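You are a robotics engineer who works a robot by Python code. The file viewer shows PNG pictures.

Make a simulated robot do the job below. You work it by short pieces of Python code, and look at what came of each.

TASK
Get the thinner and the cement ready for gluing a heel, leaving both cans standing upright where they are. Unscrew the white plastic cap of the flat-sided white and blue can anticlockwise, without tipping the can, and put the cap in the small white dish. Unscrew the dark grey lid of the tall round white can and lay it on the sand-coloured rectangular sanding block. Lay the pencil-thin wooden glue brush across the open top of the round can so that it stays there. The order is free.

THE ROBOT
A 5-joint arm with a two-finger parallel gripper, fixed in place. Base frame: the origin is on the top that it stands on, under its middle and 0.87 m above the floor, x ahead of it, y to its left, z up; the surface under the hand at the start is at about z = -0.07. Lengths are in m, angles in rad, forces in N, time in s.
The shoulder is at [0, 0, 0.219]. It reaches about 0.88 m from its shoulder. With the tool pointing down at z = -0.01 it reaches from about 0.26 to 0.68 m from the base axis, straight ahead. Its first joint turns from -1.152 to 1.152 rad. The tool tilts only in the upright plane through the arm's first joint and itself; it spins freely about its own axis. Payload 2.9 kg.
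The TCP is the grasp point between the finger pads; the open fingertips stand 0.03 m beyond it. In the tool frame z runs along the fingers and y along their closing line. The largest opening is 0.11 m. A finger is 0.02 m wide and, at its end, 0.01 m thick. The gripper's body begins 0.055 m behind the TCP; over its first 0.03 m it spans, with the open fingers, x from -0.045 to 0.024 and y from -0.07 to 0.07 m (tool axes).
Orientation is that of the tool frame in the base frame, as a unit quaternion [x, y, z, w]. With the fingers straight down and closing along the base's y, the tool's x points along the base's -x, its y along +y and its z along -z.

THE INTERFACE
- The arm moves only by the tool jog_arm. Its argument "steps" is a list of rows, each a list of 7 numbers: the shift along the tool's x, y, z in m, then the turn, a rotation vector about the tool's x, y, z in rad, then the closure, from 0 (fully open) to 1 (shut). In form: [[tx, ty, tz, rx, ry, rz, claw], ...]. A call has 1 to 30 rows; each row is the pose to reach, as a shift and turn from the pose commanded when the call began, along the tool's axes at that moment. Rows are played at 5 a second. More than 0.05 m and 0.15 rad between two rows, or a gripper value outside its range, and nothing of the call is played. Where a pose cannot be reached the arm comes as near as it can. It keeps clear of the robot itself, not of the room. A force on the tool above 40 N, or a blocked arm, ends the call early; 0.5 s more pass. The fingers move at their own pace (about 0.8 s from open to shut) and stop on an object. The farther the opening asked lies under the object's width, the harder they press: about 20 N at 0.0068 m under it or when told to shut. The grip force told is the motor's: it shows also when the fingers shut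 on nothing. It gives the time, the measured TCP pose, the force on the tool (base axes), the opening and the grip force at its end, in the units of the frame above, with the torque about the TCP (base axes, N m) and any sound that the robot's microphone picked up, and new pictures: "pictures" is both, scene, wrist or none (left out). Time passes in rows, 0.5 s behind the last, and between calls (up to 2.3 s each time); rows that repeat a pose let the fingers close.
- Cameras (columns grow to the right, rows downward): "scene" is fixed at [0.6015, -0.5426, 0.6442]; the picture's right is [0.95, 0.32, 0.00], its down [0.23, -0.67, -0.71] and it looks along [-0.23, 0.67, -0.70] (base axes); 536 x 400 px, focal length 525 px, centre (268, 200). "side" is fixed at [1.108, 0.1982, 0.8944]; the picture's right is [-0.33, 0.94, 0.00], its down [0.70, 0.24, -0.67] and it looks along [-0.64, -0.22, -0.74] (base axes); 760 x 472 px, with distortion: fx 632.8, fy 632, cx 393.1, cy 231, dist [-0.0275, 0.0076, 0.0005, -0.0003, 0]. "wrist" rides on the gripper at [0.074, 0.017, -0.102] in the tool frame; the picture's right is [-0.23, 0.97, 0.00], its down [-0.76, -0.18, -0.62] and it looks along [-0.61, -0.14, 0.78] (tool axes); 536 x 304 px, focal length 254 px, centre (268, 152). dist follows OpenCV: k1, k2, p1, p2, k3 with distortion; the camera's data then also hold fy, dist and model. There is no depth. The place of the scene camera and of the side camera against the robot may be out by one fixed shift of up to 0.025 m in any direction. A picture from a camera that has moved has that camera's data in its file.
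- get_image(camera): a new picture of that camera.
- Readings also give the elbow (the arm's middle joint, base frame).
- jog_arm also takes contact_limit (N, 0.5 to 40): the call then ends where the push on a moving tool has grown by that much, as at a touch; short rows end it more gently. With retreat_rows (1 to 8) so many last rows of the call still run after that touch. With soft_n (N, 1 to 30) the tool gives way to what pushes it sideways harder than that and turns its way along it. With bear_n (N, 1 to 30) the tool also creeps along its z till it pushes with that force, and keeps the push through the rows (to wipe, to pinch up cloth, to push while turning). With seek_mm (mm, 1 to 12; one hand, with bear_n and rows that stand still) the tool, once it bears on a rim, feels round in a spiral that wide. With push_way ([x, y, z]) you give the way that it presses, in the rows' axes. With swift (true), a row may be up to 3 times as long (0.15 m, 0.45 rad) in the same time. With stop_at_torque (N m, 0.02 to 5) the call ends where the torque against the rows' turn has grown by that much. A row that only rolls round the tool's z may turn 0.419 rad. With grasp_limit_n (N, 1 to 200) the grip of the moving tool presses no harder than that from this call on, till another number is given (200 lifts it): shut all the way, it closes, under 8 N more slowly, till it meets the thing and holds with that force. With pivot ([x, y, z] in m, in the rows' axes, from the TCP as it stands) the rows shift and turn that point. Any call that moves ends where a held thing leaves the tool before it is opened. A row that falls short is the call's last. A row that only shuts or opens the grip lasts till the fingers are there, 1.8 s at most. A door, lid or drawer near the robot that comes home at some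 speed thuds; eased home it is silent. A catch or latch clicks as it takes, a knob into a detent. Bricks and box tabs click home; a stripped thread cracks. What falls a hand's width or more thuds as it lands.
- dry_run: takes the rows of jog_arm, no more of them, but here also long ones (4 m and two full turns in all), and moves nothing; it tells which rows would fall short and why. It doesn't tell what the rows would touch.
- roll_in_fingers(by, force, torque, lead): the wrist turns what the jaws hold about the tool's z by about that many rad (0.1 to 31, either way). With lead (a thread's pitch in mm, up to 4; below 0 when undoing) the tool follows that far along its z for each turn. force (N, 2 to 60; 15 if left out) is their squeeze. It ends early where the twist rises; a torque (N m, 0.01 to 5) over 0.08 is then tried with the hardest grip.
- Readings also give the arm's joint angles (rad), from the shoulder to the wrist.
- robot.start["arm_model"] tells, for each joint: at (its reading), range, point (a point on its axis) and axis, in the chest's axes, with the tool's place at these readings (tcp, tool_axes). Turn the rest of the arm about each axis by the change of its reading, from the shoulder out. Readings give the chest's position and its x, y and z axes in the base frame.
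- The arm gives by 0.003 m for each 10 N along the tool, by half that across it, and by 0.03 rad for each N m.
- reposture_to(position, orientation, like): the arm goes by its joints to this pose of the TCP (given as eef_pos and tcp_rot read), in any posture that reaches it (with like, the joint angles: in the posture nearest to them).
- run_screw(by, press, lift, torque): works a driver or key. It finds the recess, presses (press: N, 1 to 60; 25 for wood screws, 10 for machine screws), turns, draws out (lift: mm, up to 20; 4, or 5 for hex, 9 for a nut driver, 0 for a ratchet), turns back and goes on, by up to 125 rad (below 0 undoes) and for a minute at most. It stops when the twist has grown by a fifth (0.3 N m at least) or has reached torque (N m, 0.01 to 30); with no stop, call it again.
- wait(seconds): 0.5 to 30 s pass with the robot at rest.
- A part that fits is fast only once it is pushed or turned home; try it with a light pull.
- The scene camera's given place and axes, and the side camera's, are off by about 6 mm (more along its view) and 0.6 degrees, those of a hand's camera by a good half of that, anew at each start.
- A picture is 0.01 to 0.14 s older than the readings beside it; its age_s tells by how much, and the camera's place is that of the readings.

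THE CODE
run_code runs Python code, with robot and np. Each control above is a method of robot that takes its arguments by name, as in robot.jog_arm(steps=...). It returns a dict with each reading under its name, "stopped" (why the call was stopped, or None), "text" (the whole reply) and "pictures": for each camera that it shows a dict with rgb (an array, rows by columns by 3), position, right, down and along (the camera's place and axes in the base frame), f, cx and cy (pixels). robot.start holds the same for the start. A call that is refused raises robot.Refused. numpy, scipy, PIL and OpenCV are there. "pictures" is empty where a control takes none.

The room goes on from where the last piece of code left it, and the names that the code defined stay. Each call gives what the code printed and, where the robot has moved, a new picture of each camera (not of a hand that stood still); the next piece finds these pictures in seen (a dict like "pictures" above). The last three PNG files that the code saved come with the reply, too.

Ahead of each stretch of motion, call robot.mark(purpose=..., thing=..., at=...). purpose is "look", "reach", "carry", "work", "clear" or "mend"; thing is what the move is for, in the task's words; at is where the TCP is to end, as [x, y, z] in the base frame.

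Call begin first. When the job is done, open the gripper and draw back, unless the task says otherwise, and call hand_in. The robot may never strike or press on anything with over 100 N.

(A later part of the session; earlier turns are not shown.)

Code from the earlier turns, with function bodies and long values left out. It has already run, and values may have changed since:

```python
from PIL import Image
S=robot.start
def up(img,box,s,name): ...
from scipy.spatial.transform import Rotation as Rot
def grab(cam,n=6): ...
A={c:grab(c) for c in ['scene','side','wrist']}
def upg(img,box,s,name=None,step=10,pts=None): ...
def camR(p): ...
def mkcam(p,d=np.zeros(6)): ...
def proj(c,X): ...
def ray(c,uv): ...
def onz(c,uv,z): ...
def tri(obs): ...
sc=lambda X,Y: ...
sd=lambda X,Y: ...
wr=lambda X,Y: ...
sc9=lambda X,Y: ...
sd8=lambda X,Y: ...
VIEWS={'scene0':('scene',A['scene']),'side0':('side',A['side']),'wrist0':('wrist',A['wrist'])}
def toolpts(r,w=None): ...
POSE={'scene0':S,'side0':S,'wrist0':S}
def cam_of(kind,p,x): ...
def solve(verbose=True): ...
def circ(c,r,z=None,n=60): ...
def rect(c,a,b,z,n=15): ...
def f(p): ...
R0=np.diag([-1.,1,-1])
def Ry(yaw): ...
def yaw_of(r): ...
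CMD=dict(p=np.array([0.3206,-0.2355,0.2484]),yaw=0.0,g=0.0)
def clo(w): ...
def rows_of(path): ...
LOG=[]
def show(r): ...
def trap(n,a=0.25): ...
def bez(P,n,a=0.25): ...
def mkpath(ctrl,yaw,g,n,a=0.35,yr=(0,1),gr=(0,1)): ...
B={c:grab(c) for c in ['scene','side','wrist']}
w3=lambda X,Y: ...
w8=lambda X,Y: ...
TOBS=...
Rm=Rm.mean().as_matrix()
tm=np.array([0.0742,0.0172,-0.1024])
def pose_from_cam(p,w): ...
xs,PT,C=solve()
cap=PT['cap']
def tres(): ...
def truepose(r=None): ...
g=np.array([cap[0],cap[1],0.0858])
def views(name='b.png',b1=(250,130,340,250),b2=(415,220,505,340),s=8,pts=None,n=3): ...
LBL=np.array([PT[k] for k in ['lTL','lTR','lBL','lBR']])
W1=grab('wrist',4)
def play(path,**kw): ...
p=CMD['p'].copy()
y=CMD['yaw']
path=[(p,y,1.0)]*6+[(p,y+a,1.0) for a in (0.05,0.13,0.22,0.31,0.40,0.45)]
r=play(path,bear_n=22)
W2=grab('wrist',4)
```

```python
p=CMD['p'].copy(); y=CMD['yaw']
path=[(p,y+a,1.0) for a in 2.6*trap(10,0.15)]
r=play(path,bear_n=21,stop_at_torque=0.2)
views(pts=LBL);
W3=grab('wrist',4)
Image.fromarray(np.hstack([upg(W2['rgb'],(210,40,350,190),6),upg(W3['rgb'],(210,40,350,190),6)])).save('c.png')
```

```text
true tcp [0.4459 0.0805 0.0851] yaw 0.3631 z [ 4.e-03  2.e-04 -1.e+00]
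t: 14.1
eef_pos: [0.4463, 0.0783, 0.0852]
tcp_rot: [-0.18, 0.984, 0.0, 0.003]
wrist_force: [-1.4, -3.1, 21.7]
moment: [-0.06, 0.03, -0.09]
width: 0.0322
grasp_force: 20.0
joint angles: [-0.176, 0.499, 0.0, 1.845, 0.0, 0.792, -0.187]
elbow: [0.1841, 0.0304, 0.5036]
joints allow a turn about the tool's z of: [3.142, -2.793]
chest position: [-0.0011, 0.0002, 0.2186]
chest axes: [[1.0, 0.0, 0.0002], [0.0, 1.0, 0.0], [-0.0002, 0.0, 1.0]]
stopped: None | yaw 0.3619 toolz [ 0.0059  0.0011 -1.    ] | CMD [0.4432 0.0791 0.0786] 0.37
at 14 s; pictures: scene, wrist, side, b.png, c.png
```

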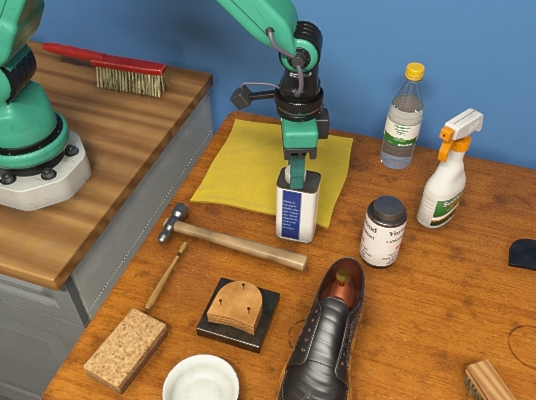

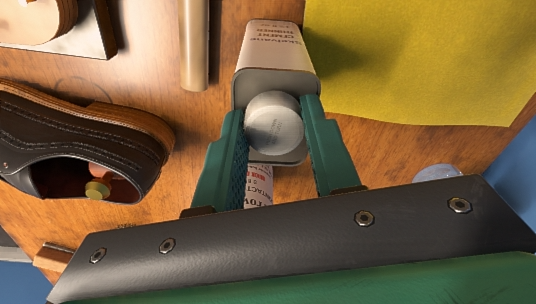

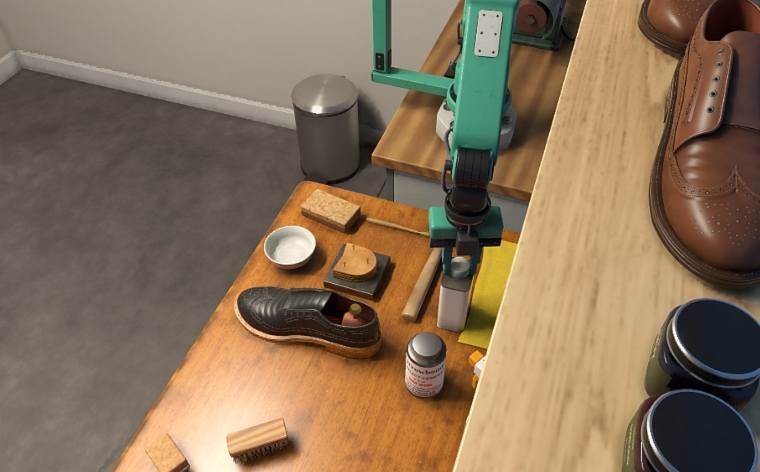

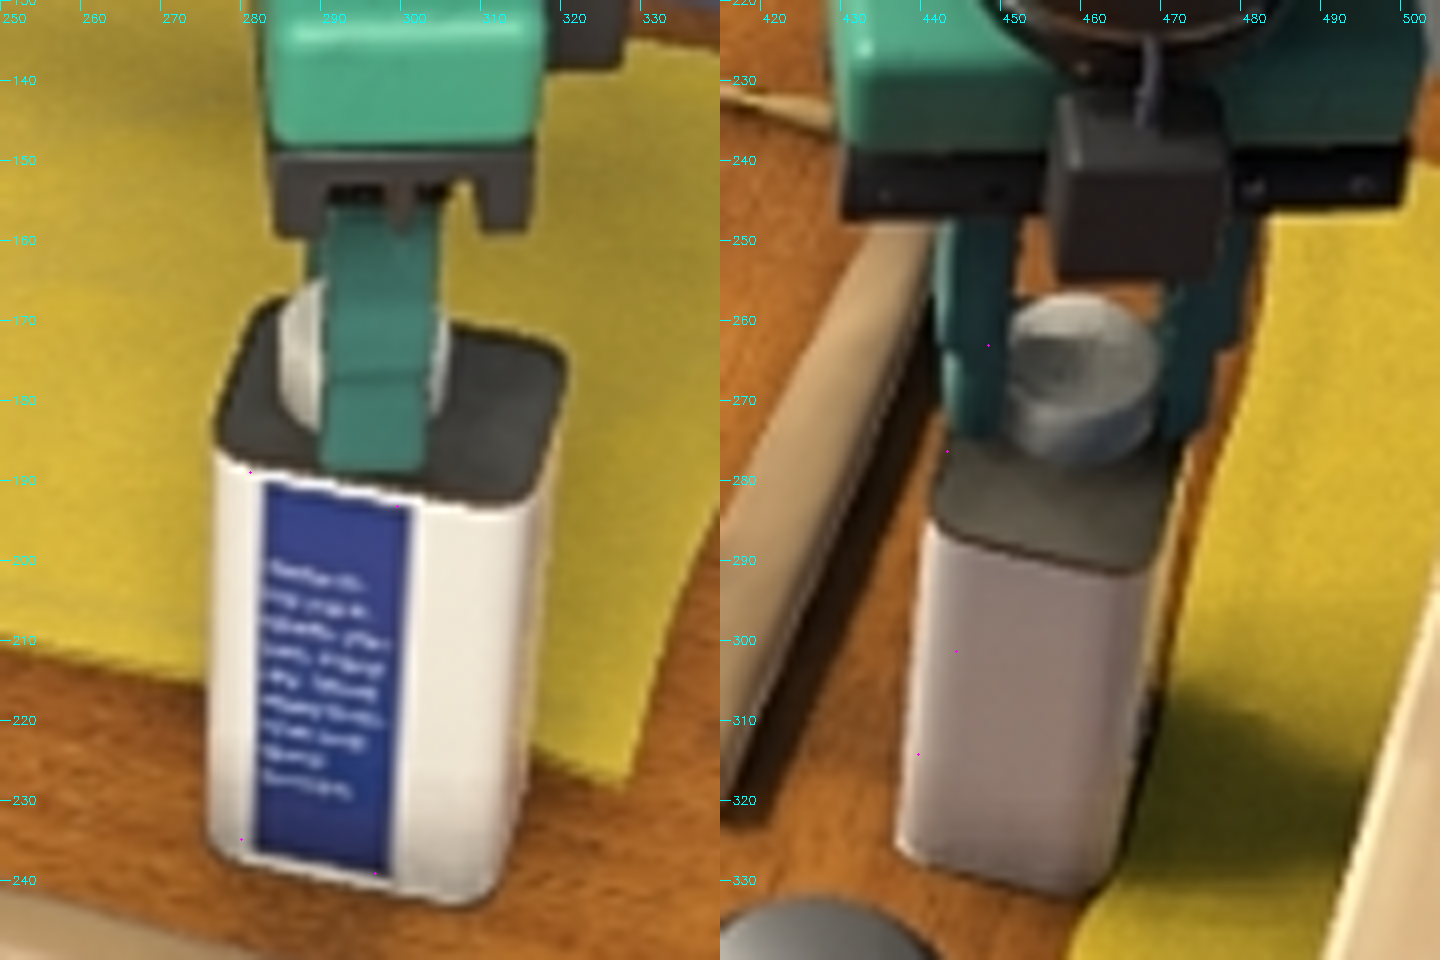

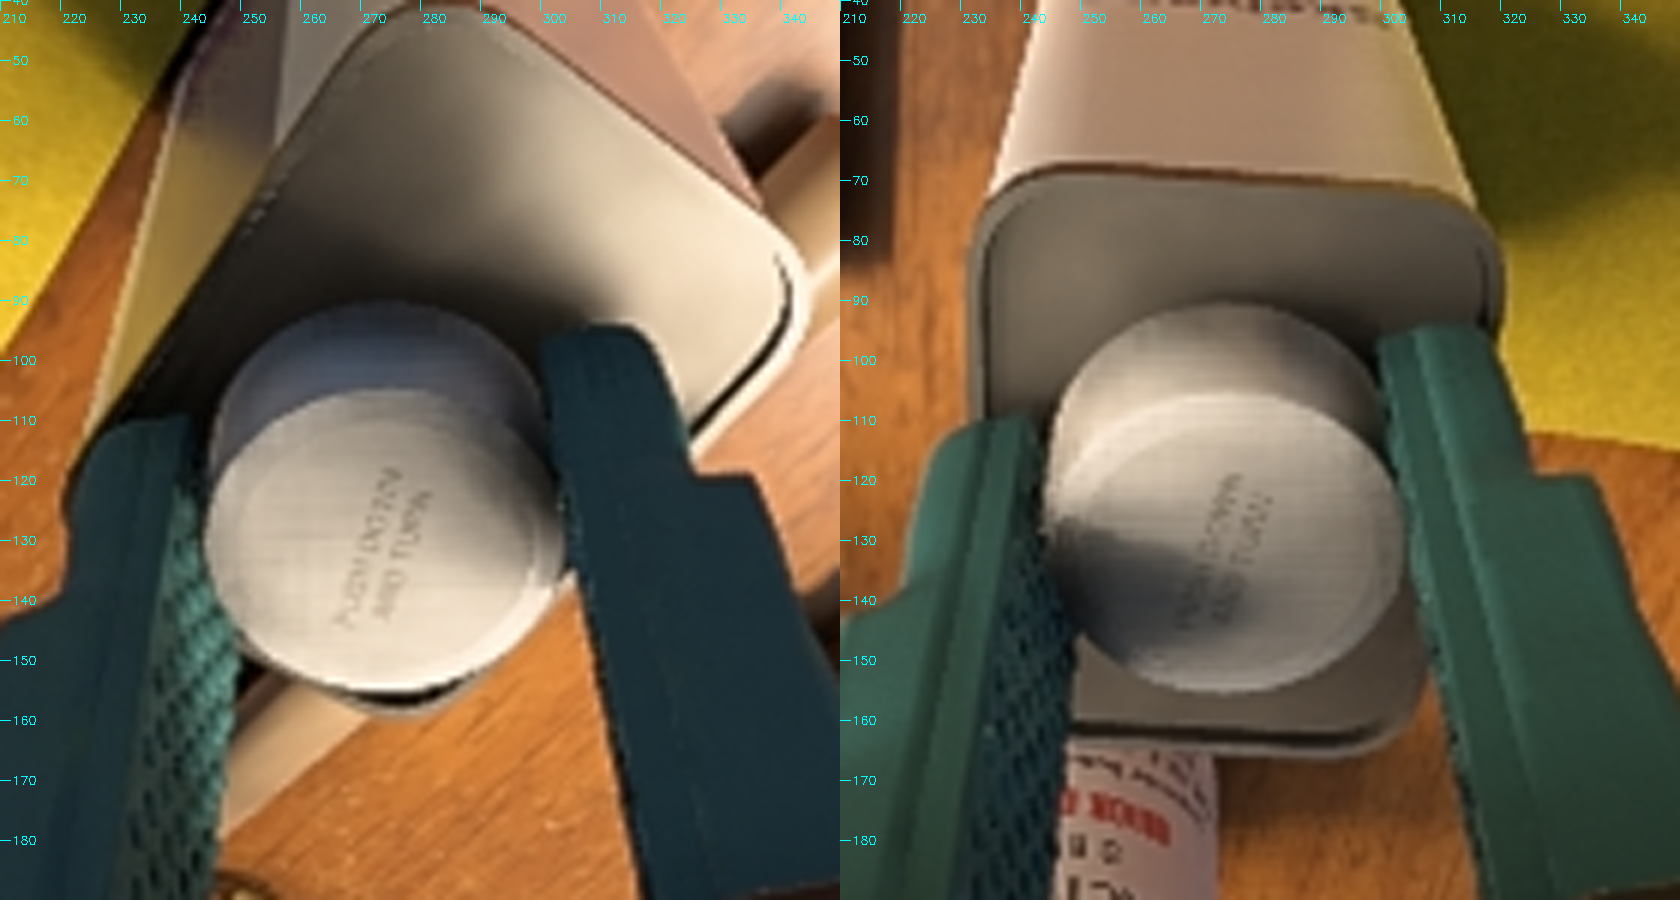

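```python
p=CMD['p'].copy(); y=CMD['yaw']
path=[(p,y+a,1.0) for a in 2.72*trap(9,0.15)]
r=play(path,bear_n=21,stop_at_torque=0.2)
views(pts=LBL);
W4=grab('wrist',4)
Image.fromarray(np.hstack([upg(W1['rgb'],(200,20,340,170),6),upg(W4['rgb'],(200,20,340,170),6)])).save('c.png')
```

```text
true tcp [0.445  0.0792 0.0863] yaw 3.0841 z [ 8.6e-03  1.0e-04 -1.0e+00]
t: 17.1
eef_pos: [0.4468, 0.0795, 0.0872]
tcp_rot: [1.0, -0.03, 0.004, -0.001]
wrist_force: [-1.3, -2.6, 21.3]
moment: [-0.12, 0.07, -0.06]
width: 0.0322
grasp_force: 20.0
joint angles: [-0.176, 0.497, 0.0, 1.845, 0.0, 0.794, -2.906]
elbow: [0.1863, 0.0323, 0.5031]
joints allow a turn about the tool's z of: [5.76, 0.0]
chest position: [-0.0011, 0.0002, 0.2186]
chest axes: [[1.0, 0.0, 0.0002], [0.0, 1.0, 0.0], [-0.0002, 0.0, 1.0]]
stopped: None | yaw 3.0816 toolz [ 0.0081  0.0018 -1.    ] | CMD [0.4432 0.0791 0.0799] 3.09
at 17 s; pictures: scene, wrist, side, b.png, c.png
```

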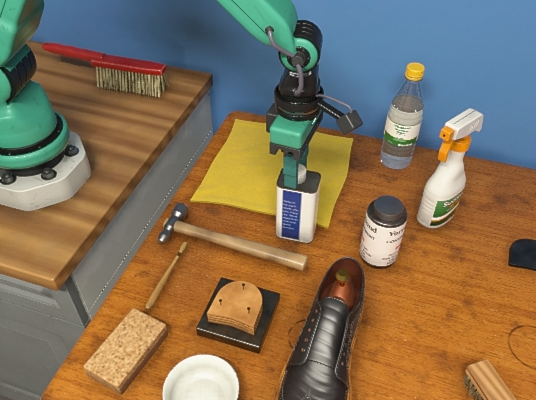

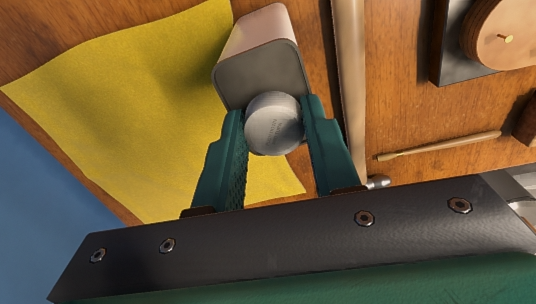

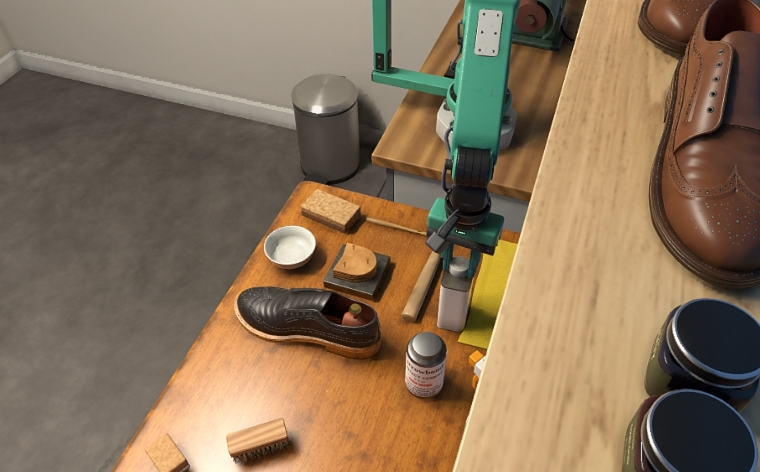

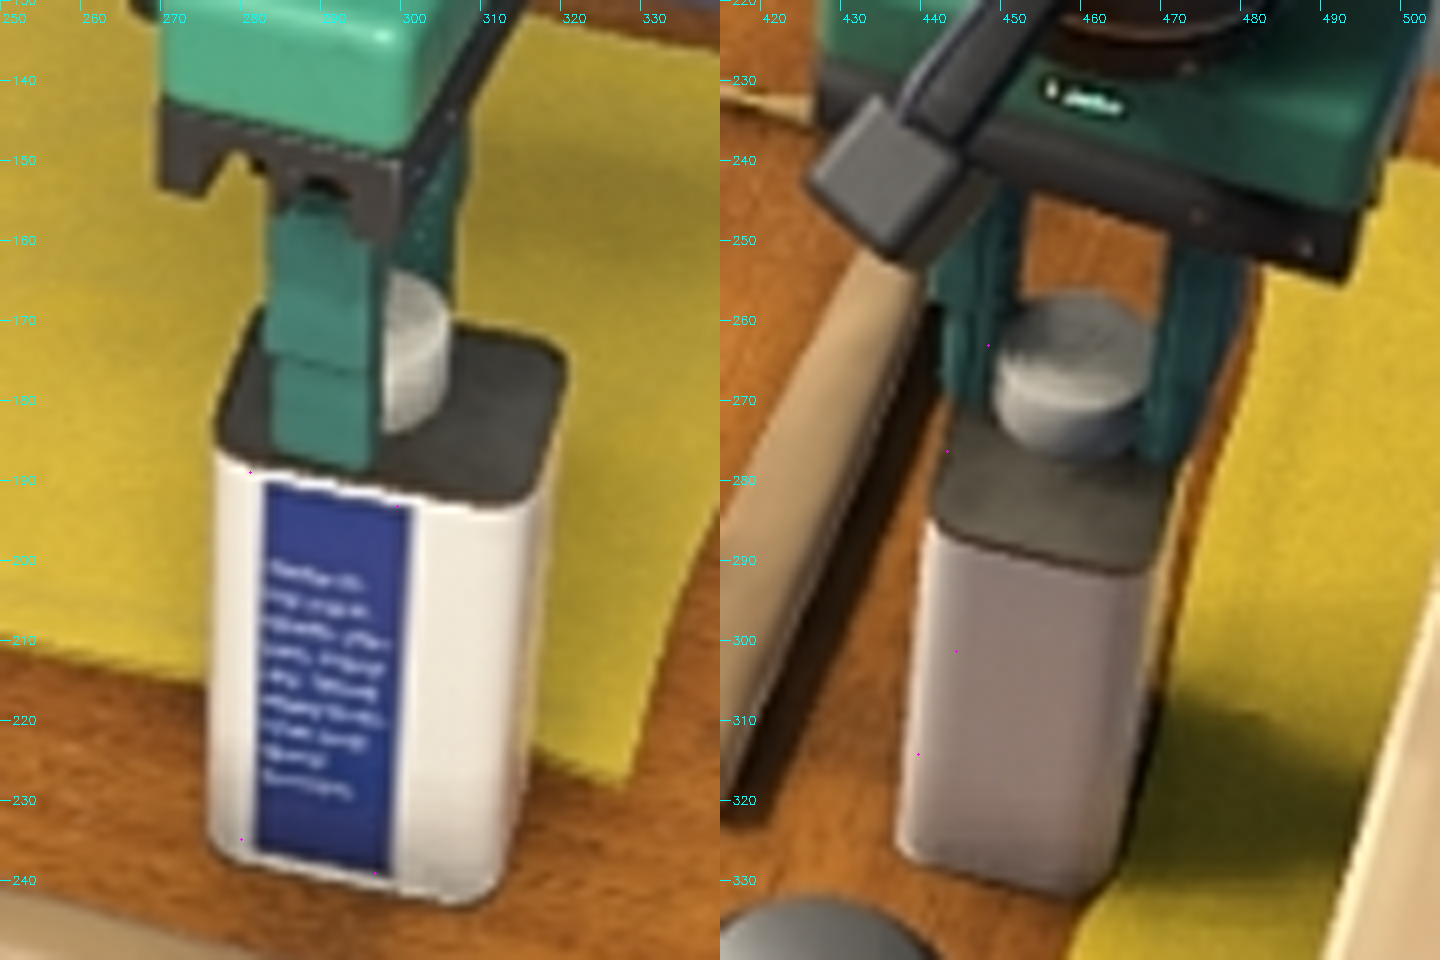

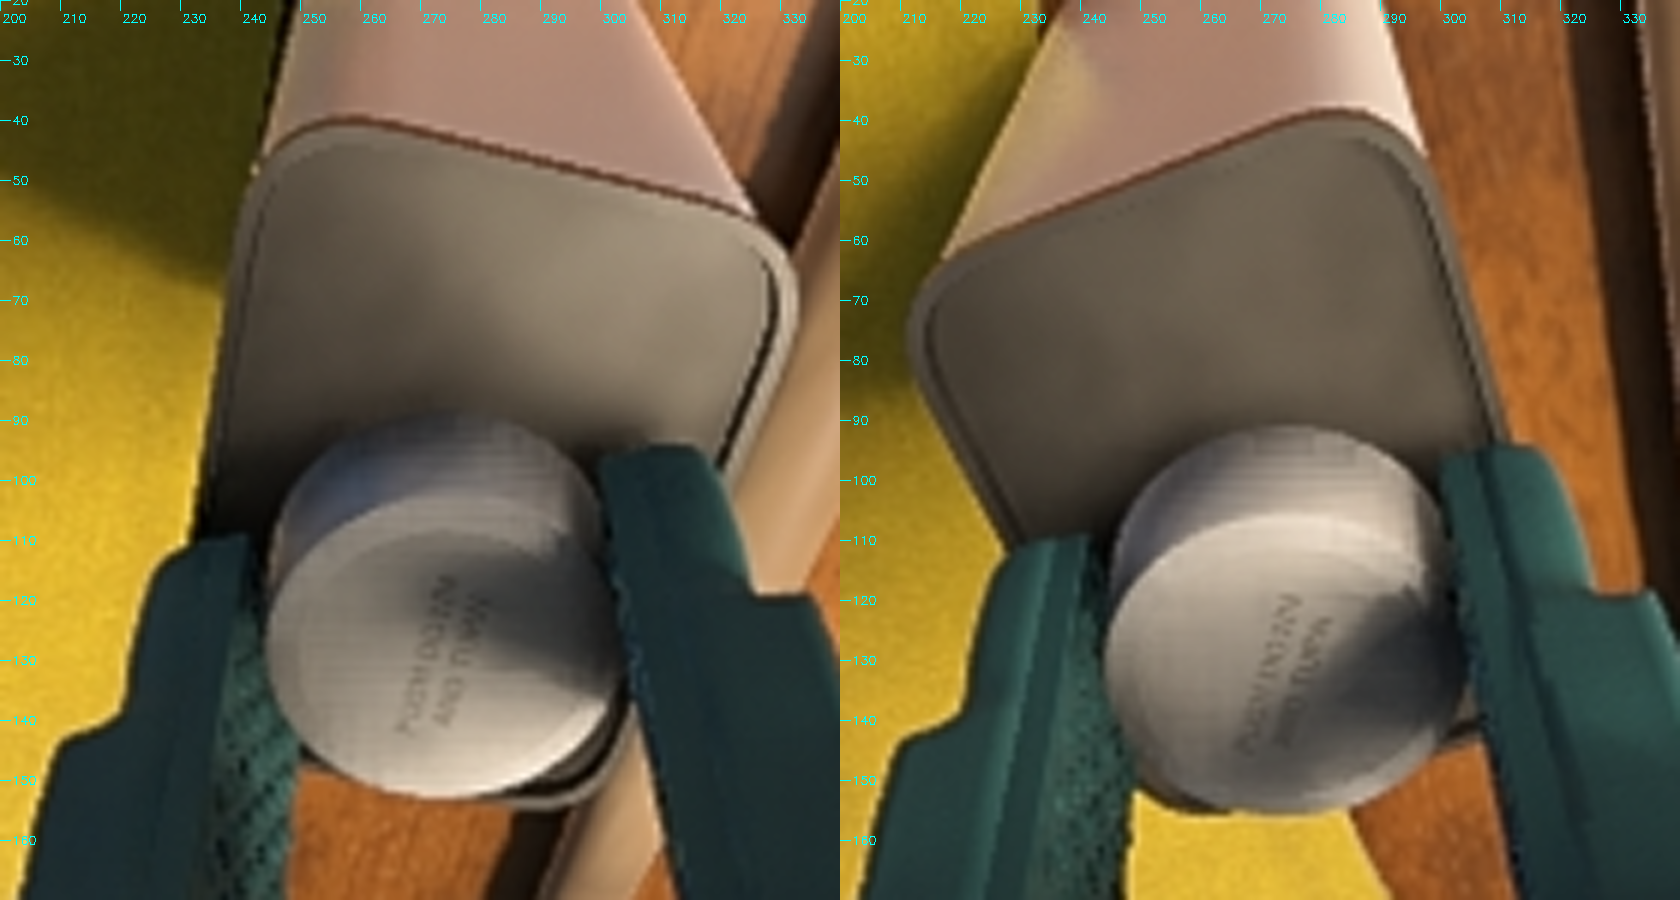

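```python
VIEWS['wrist4']=('wrist',W4); VIEWS['wrist3']=('wrist',W3)
p=CMD['p'].copy(); y=CMD['yaw']; q=p+[0.0012,0,0.008]
robot.mark(purpose='work',thing='white plastic cap of the flat-sided can',at=q.tolist())
path=[(p+(q-p)*a,y,1.0) for a in (0.45,0.8,1,1,1)]
r=play(path)
views(pts=LBL);
```

```text
true tcp [0.4459 0.0795 0.0869] yaw 3.0853 z [ 0.005   0.0016 -1.    ]
t: 18.1
eef_pos: [0.4467, 0.0798, 0.0874]
tcp_rot: [1.0, -0.028, 0.002, -0.001]
wrist_force: [1.4, -1.1, 0.1]
mean force: [0.72, -1.76, 3.59]
moment: [-0.1, -0.05, 0.05]
width: 0.0322
grasp_force: 19.8
joint angles: [-0.176, 0.497, 0.0, 1.843, 0.0, 0.796, -2.908]
elbow: [0.1863, 0.0323, 0.5031]
joints allow a turn about the tool's z of: [5.76, 0.0]
chest position: [-0.0011, 0.0002, 0.2186]
chest axes: [[1.0, 0.0, 0.0], [0.0, 1.0, 0.0], [0.0, 0.0, 1.0]]
stopped: None | yaw 3.0856 toolz [ 0.0041  0.0019 -1.    ] | CMD [0.4444 0.0791 0.0879] 3.09
at 18 s; pictures: scene, wrist, side, b.png
```

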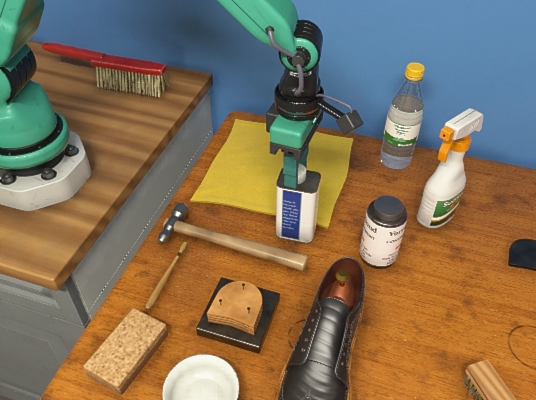

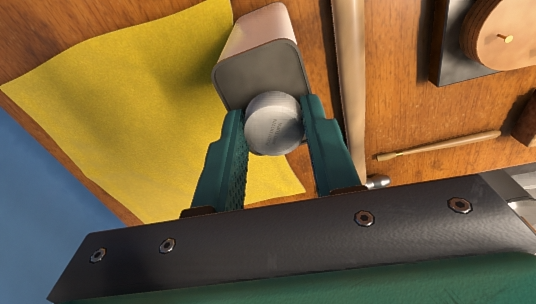

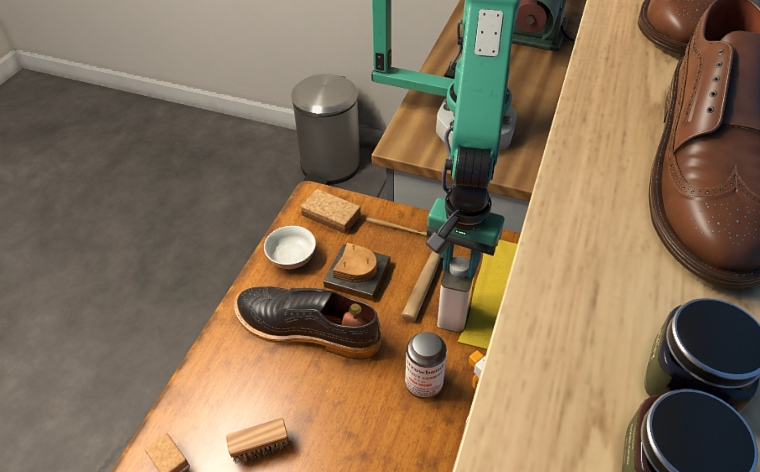

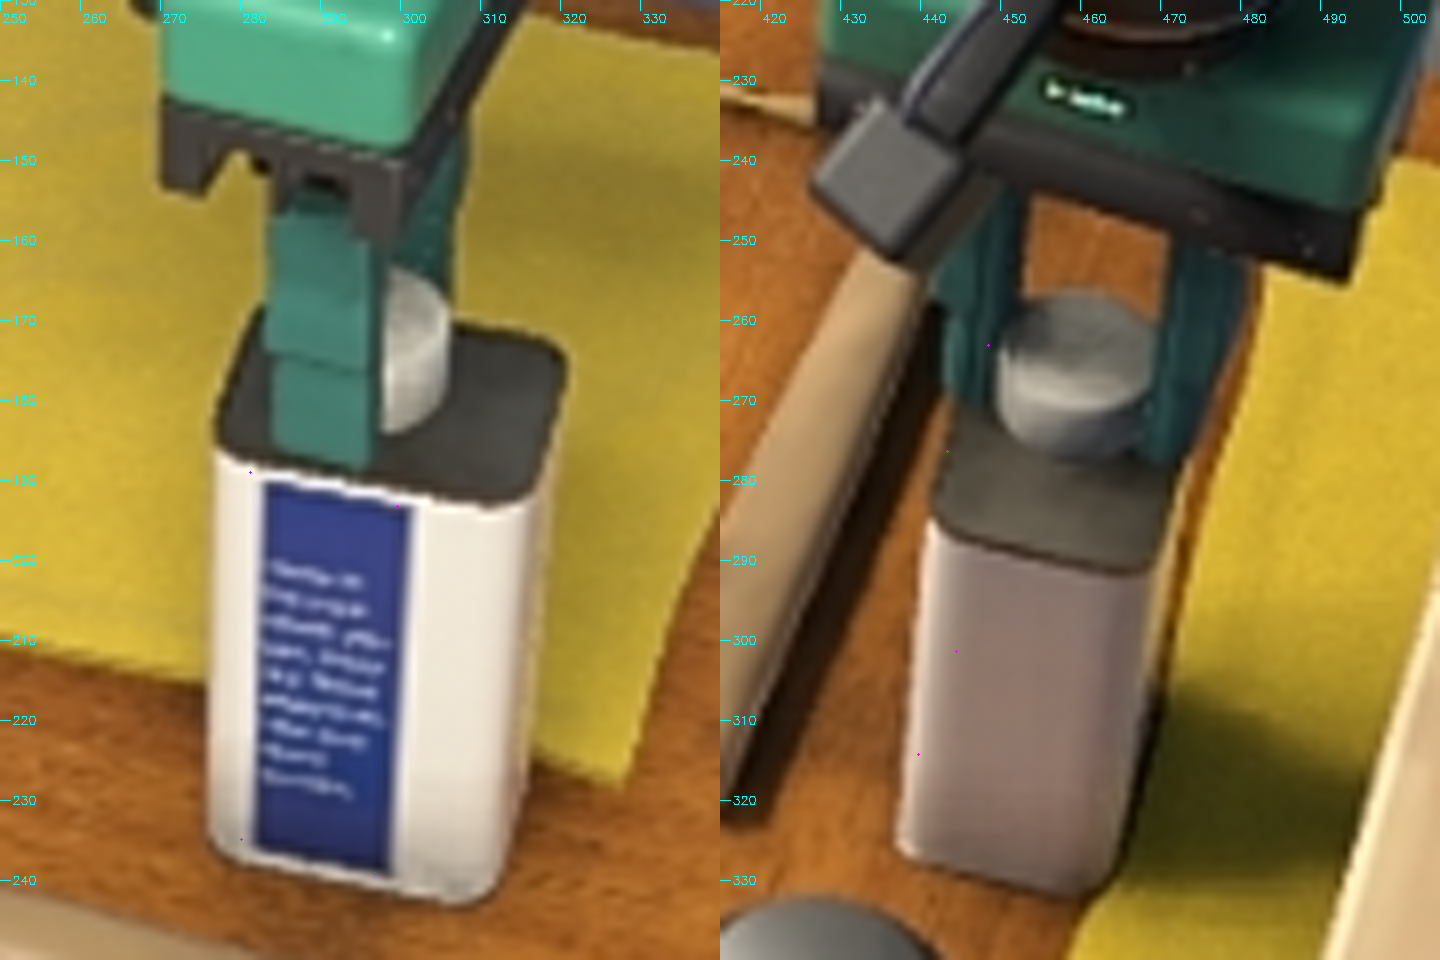

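```python
W5=grab('wrist',4)
p=CMD['p'].copy(); y=CMD['yaw']; q=p+[0,0,0.002]
r=play([(q,y,1.0)]*2)
views(pts=LBL);
W6=grab('wrist',4)
Image.fromarray(np.hstack([upg(W5['rgb'],(200,0,340,160),6),upg(W6['rgb'],(200,0,340,160),6)])).save('c.png')
```

```text
true tcp [0.4442 0.0803 0.086 ] yaw 3.087 z [ 4.7e-03  6.0e-04 -1.0e+00]
t: 19.4
eef_pos: [0.4456, 0.0803, 0.088]
tcp_rot: [1.0, -0.028, 0.001, 0.0]
wrist_force: [1.2, 0.4, 1.7]
moment: [-0.16, -0.12, 0.02]
width: 0.0322
grasp_force: 19.9
joint angles: [-0.176, 0.496, 0.0, 1.847, 0.0, 0.798, -2.909]
elbow: [0.1846, 0.0343, 0.5049]
joints allow a turn about the tool's z of: [5.76, 0.0]
chest position: [-0.0011, 0.0002, 0.2186]
chest axes: [[1.0, 0.0, 0.0], [0.0, 1.0, 0.0], [0.0, 0.0, 1.0]]
stopped: None | yaw 3.0856 toolz [ 2.e-03 -1.e-04 -1.e+00] | CMD [0.4444 0.0791 0.0899] 3.09
at 19 s; pictures: scene, wrist, side, b.png, c.png
```

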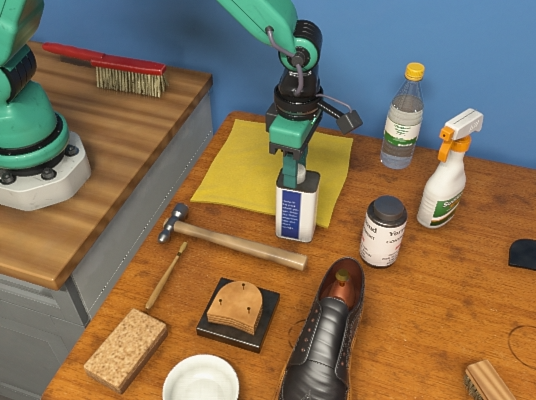

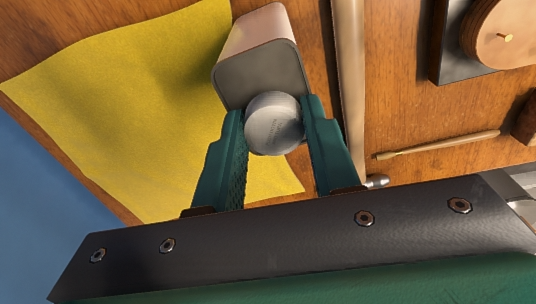

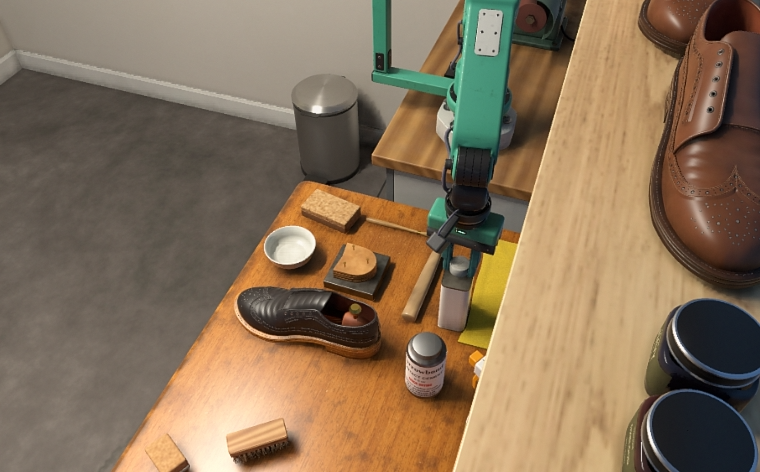

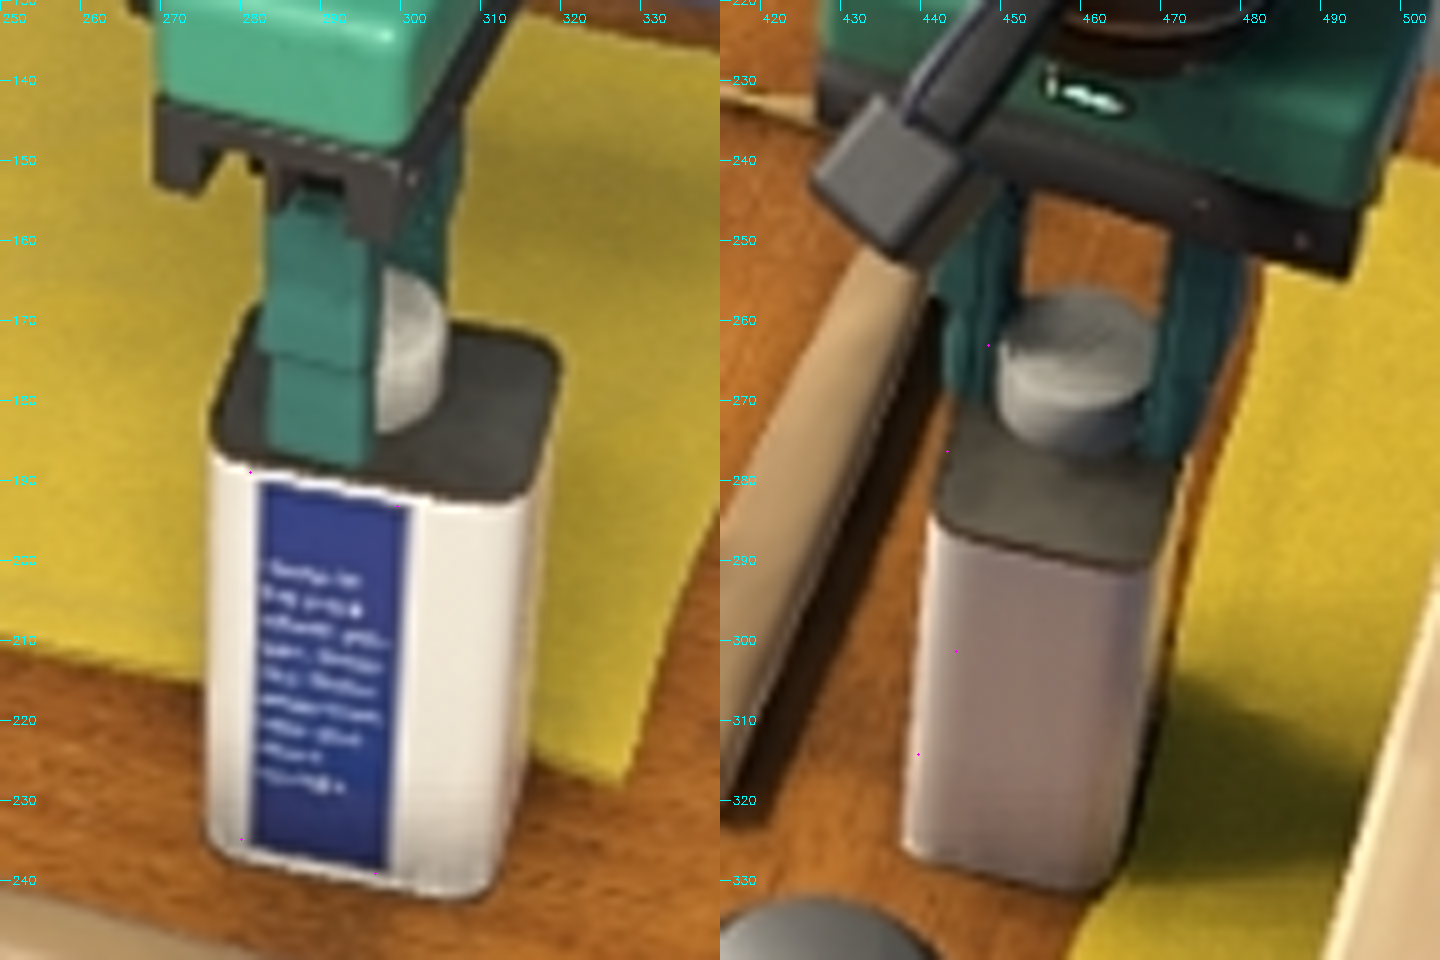

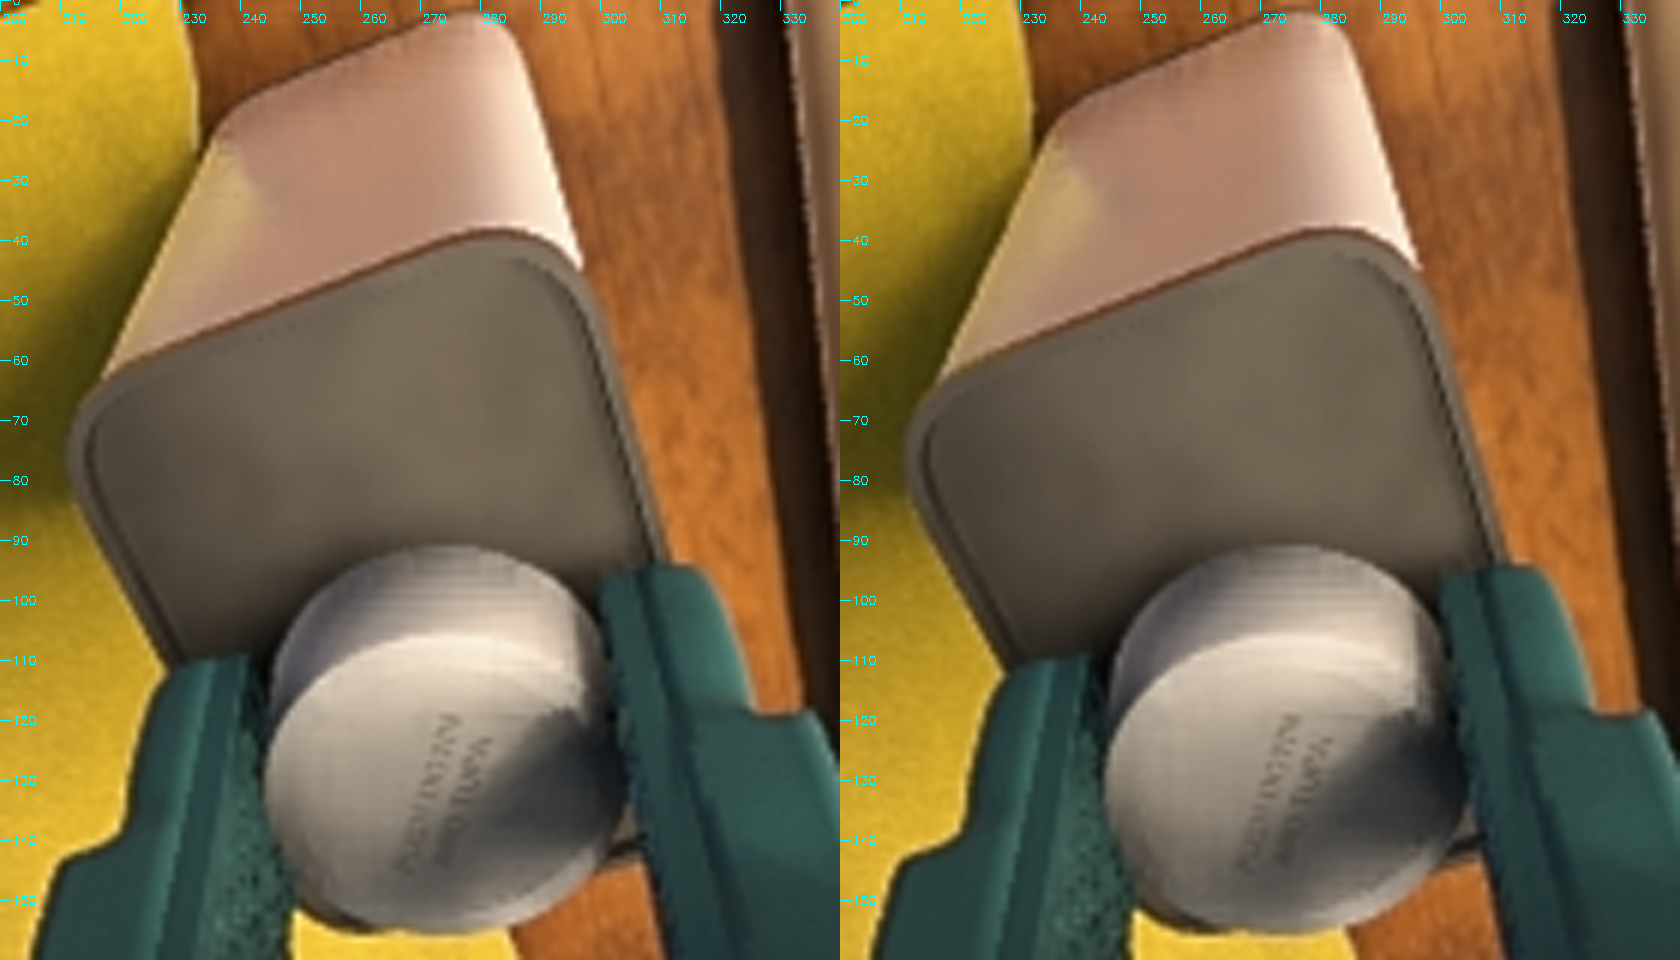

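```python
p=CMD['p'].copy(); y=CMD['yaw']; q=p+[0,0,-0.0015]
robot.mark(purpose='work',thing='white plastic cap of the flat-sided can',at=q.tolist())
o=clo(0.046)
path=[(q,y,1.0),(q,y,o),(q,y,o)]+[(q,y-a,o) for a in 5.77*trap(16,0.12)]
print(np.abs(np.diff([a[1] for a in path])).max())
r=play(path)
views(pts=LBL);
W7=grab('wrist',4); c7=cam_of('wrist',W7,xs)
tp=pose_from_cam(W7,0)['eef_pos']
upg(W7['rgb'],(200,20,350,170),7,'c.png',pts=proj(c7,circ(tp,0.0165,0.0735)));
```

```text
0.40979507287119965
true tcp [0.4429 0.0799 0.0831] yaw -2.6807 z [-0.0018 -0.0021 -1.    ]
t: 24.2
eef_pos: [0.4444, 0.0806, 0.0843]
tcp_rot: [0.974, 0.228, -0.001, 0.0]
wrist_force: [0.6, 0.6, 0.3]
moment: [0.01, 0.0, 0.0]
width: 0.0465
grasp_force: 0.1
joint angles: [-0.178, 0.503, 0.0, 1.847, 0.0, 0.794, 2.861]
elbow: [0.1871, 0.0338, 0.5005]
joints allow a turn about the tool's z of: [0.0, -5.76]
chest position: [-0.0011, 0.0002, 0.2186]
chest axes: [[1.0, 0.0, 0.0], [0.0, 1.0, 0.0], [0.0, 0.0, 1.0]]
stopped: None | yaw -2.6817 toolz [-1.9e-03 -5.0e-04 -1.0e+00] | CMD [0.4444 0.0791 0.0884] -2.68
at 24 s; pictures: scene, wrist, side, b.png, c.png
```

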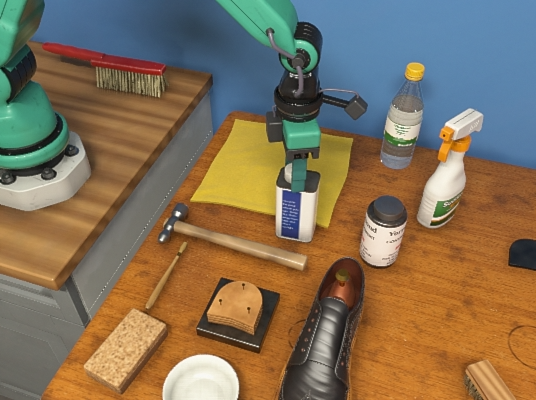

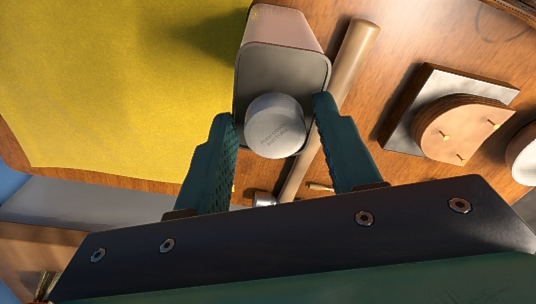

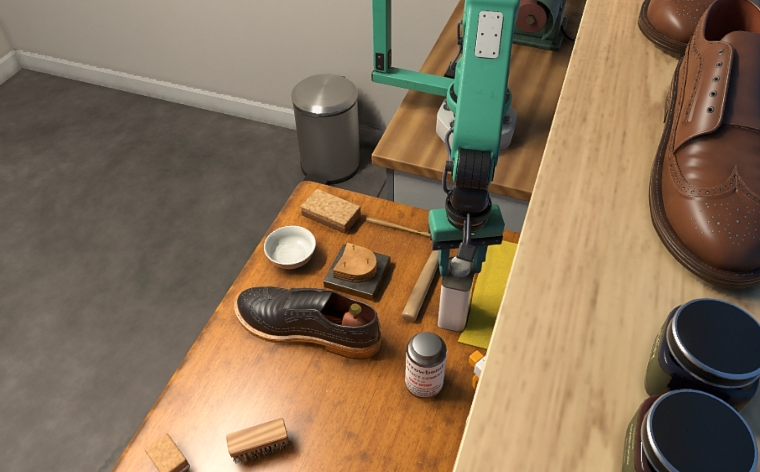

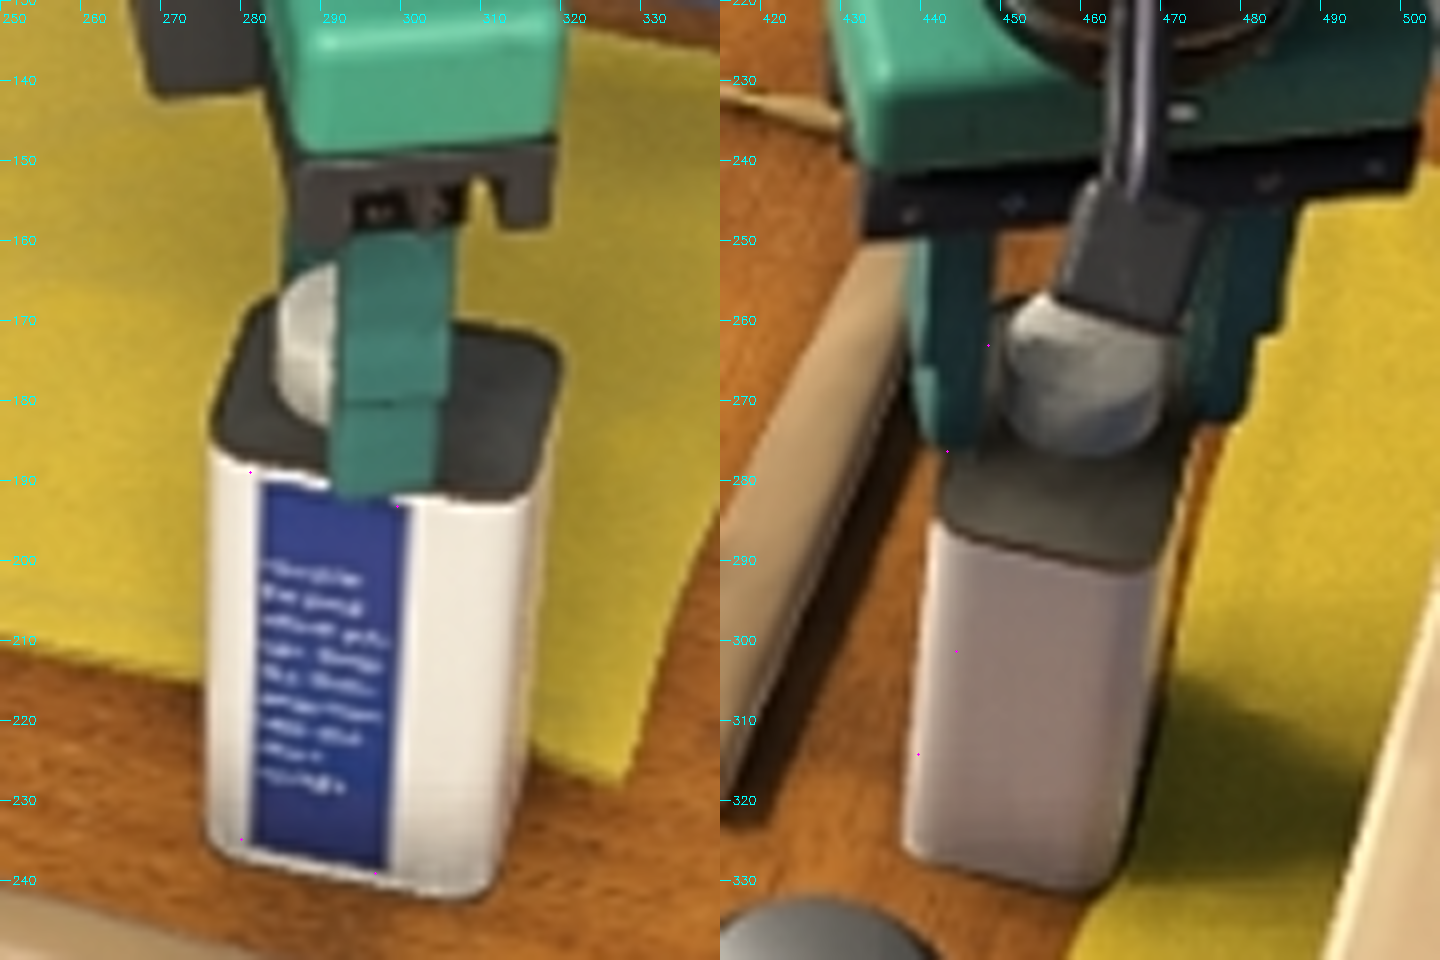

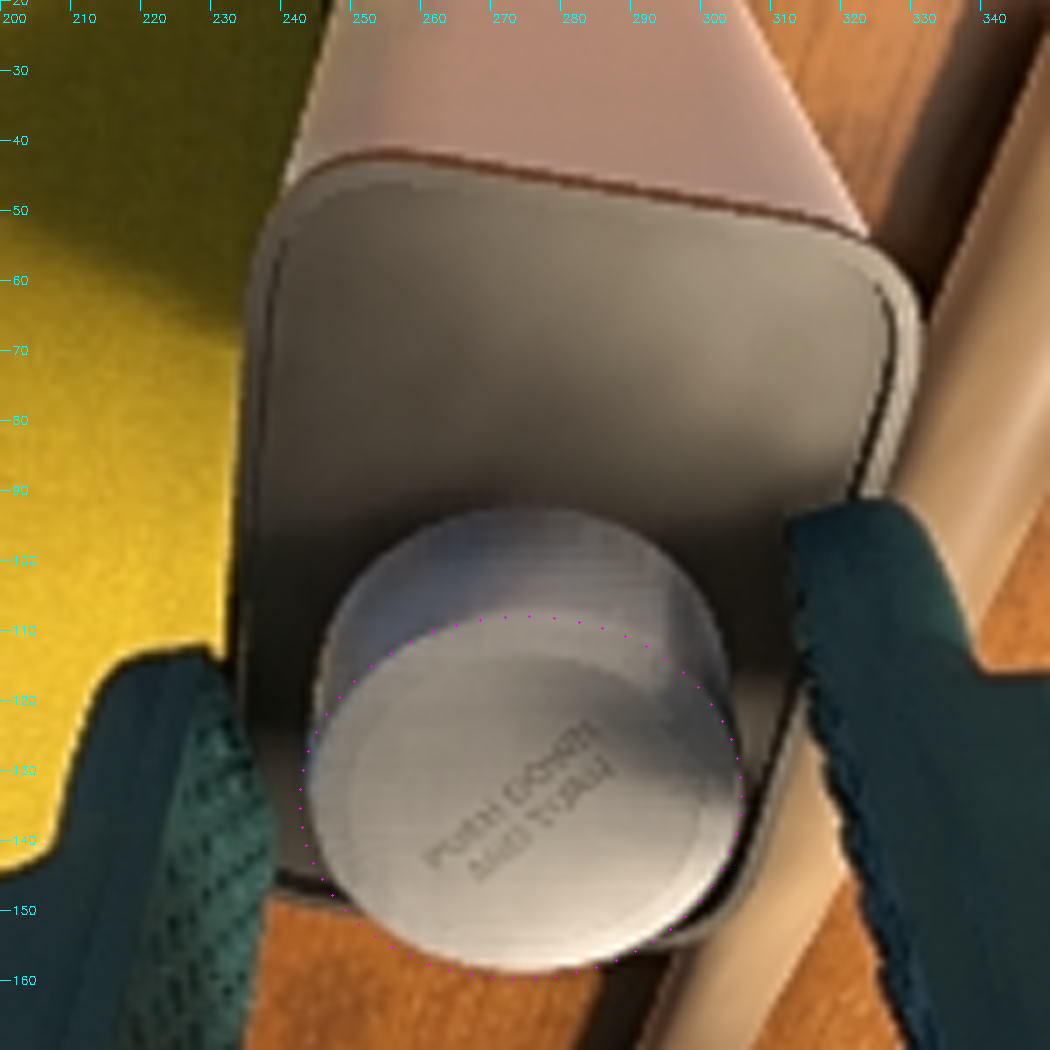

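```python
CMD['p']=np.array([0.4440,0.0800,0.0840])
p=CMD['p'].copy(); y=CMD['yaw']; q=p+[0,0,0.003]
r=play([(q,y,clo(0.040)),(q,y,clo(0.036)),(q,y,1.0)])
p=CMD['p'].copy()
path=[(p,y,1.0)]*4+[(p,y+a,1.0) for a in 3.0*trap(11,0.15)]
r=play(path,bear_n=21,stop_at_torque=0.25)
sA,_=views(pts=LBL,n=6);
W8=grab('wrist',4)
Image.fromarray(np.hstack([upg(W3['rgb'],(210,40,350,190),6),upg(W8['rgb'],(210,40,350,190),6)])).save('c.png')
```

```text
true tcp [0.4426 0.0801 0.0869] yaw -2.6811 z [-2.2e-03  6.0e-04 -1.0e+00]
t: 25.3
eef_pos: [0.4439, 0.0796, 0.0887]
tcp_rot: [0.974, 0.228, -0.001, 0.0]
wrist_force: [-0.1, -1.3, 0.0]
mean force: [-0.35, -0.35, 0.16]
moment: [-0.01, -0.03, -0.04]
width: 0.0327
grasp_force: 19.6
joint angles: [-0.176, 0.496, 0.0, 1.845, 0.0, 0.803, 2.859]
elbow: [0.1858, 0.0345, 0.5026]
joints allow a turn about the tool's z of: [0.0, -5.76]
chest position: [-0.0011, 0.0002, 0.2186]
chest axes: [[1.0, 0.0, 0.0], [0.0, 1.0, 0.0], [0.0, 0.0, 1.0]]
stopped: None | yaw -2.6817 toolz [-1.9e-03 -5.0e-04 -1.0e+00] | CMD [0.444 0.08  0.087] -2.68
true tcp [0.4459 0.0799 0.0866] yaw 0.3143 z [ 4.6e-03  6.0e-04 -1.0e+00]
t: 29.3
eef_pos: [0.4462, 0.0793, 0.0864]
tcp_rot: [-0.156, 0.988, 0.0, 0.002]
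wrist_force: [-1.4, -2.9, 22.3]
moment: [-0.07, 0.02, -0.1]
width: 0.0323
grasp_force: 20.4
joint angles: [-0.178, 0.497, 0.0, 1.845, 0.0, 0.794, -0.134]
elbow: [0.1858, 0.0345, 0.5026]
joints allow a turn about the tool's z of: [3.142, -2.793]
chest position: [-0.0011, 0.0002, 0.2186]
chest axes: [[1.0, 0.0, 0.0002], [0.0, 1.0, 0.0], [-0.0002, 0.0, 1.0]]
stopped: None | yaw 0.3132 toolz [ 4.e-03  6.e-04 -1.e+00] | CMD [0.444  0.08   0.0799] 0.32
at 29 s; pictures: scene, wrist, side, b.png, c.png
```

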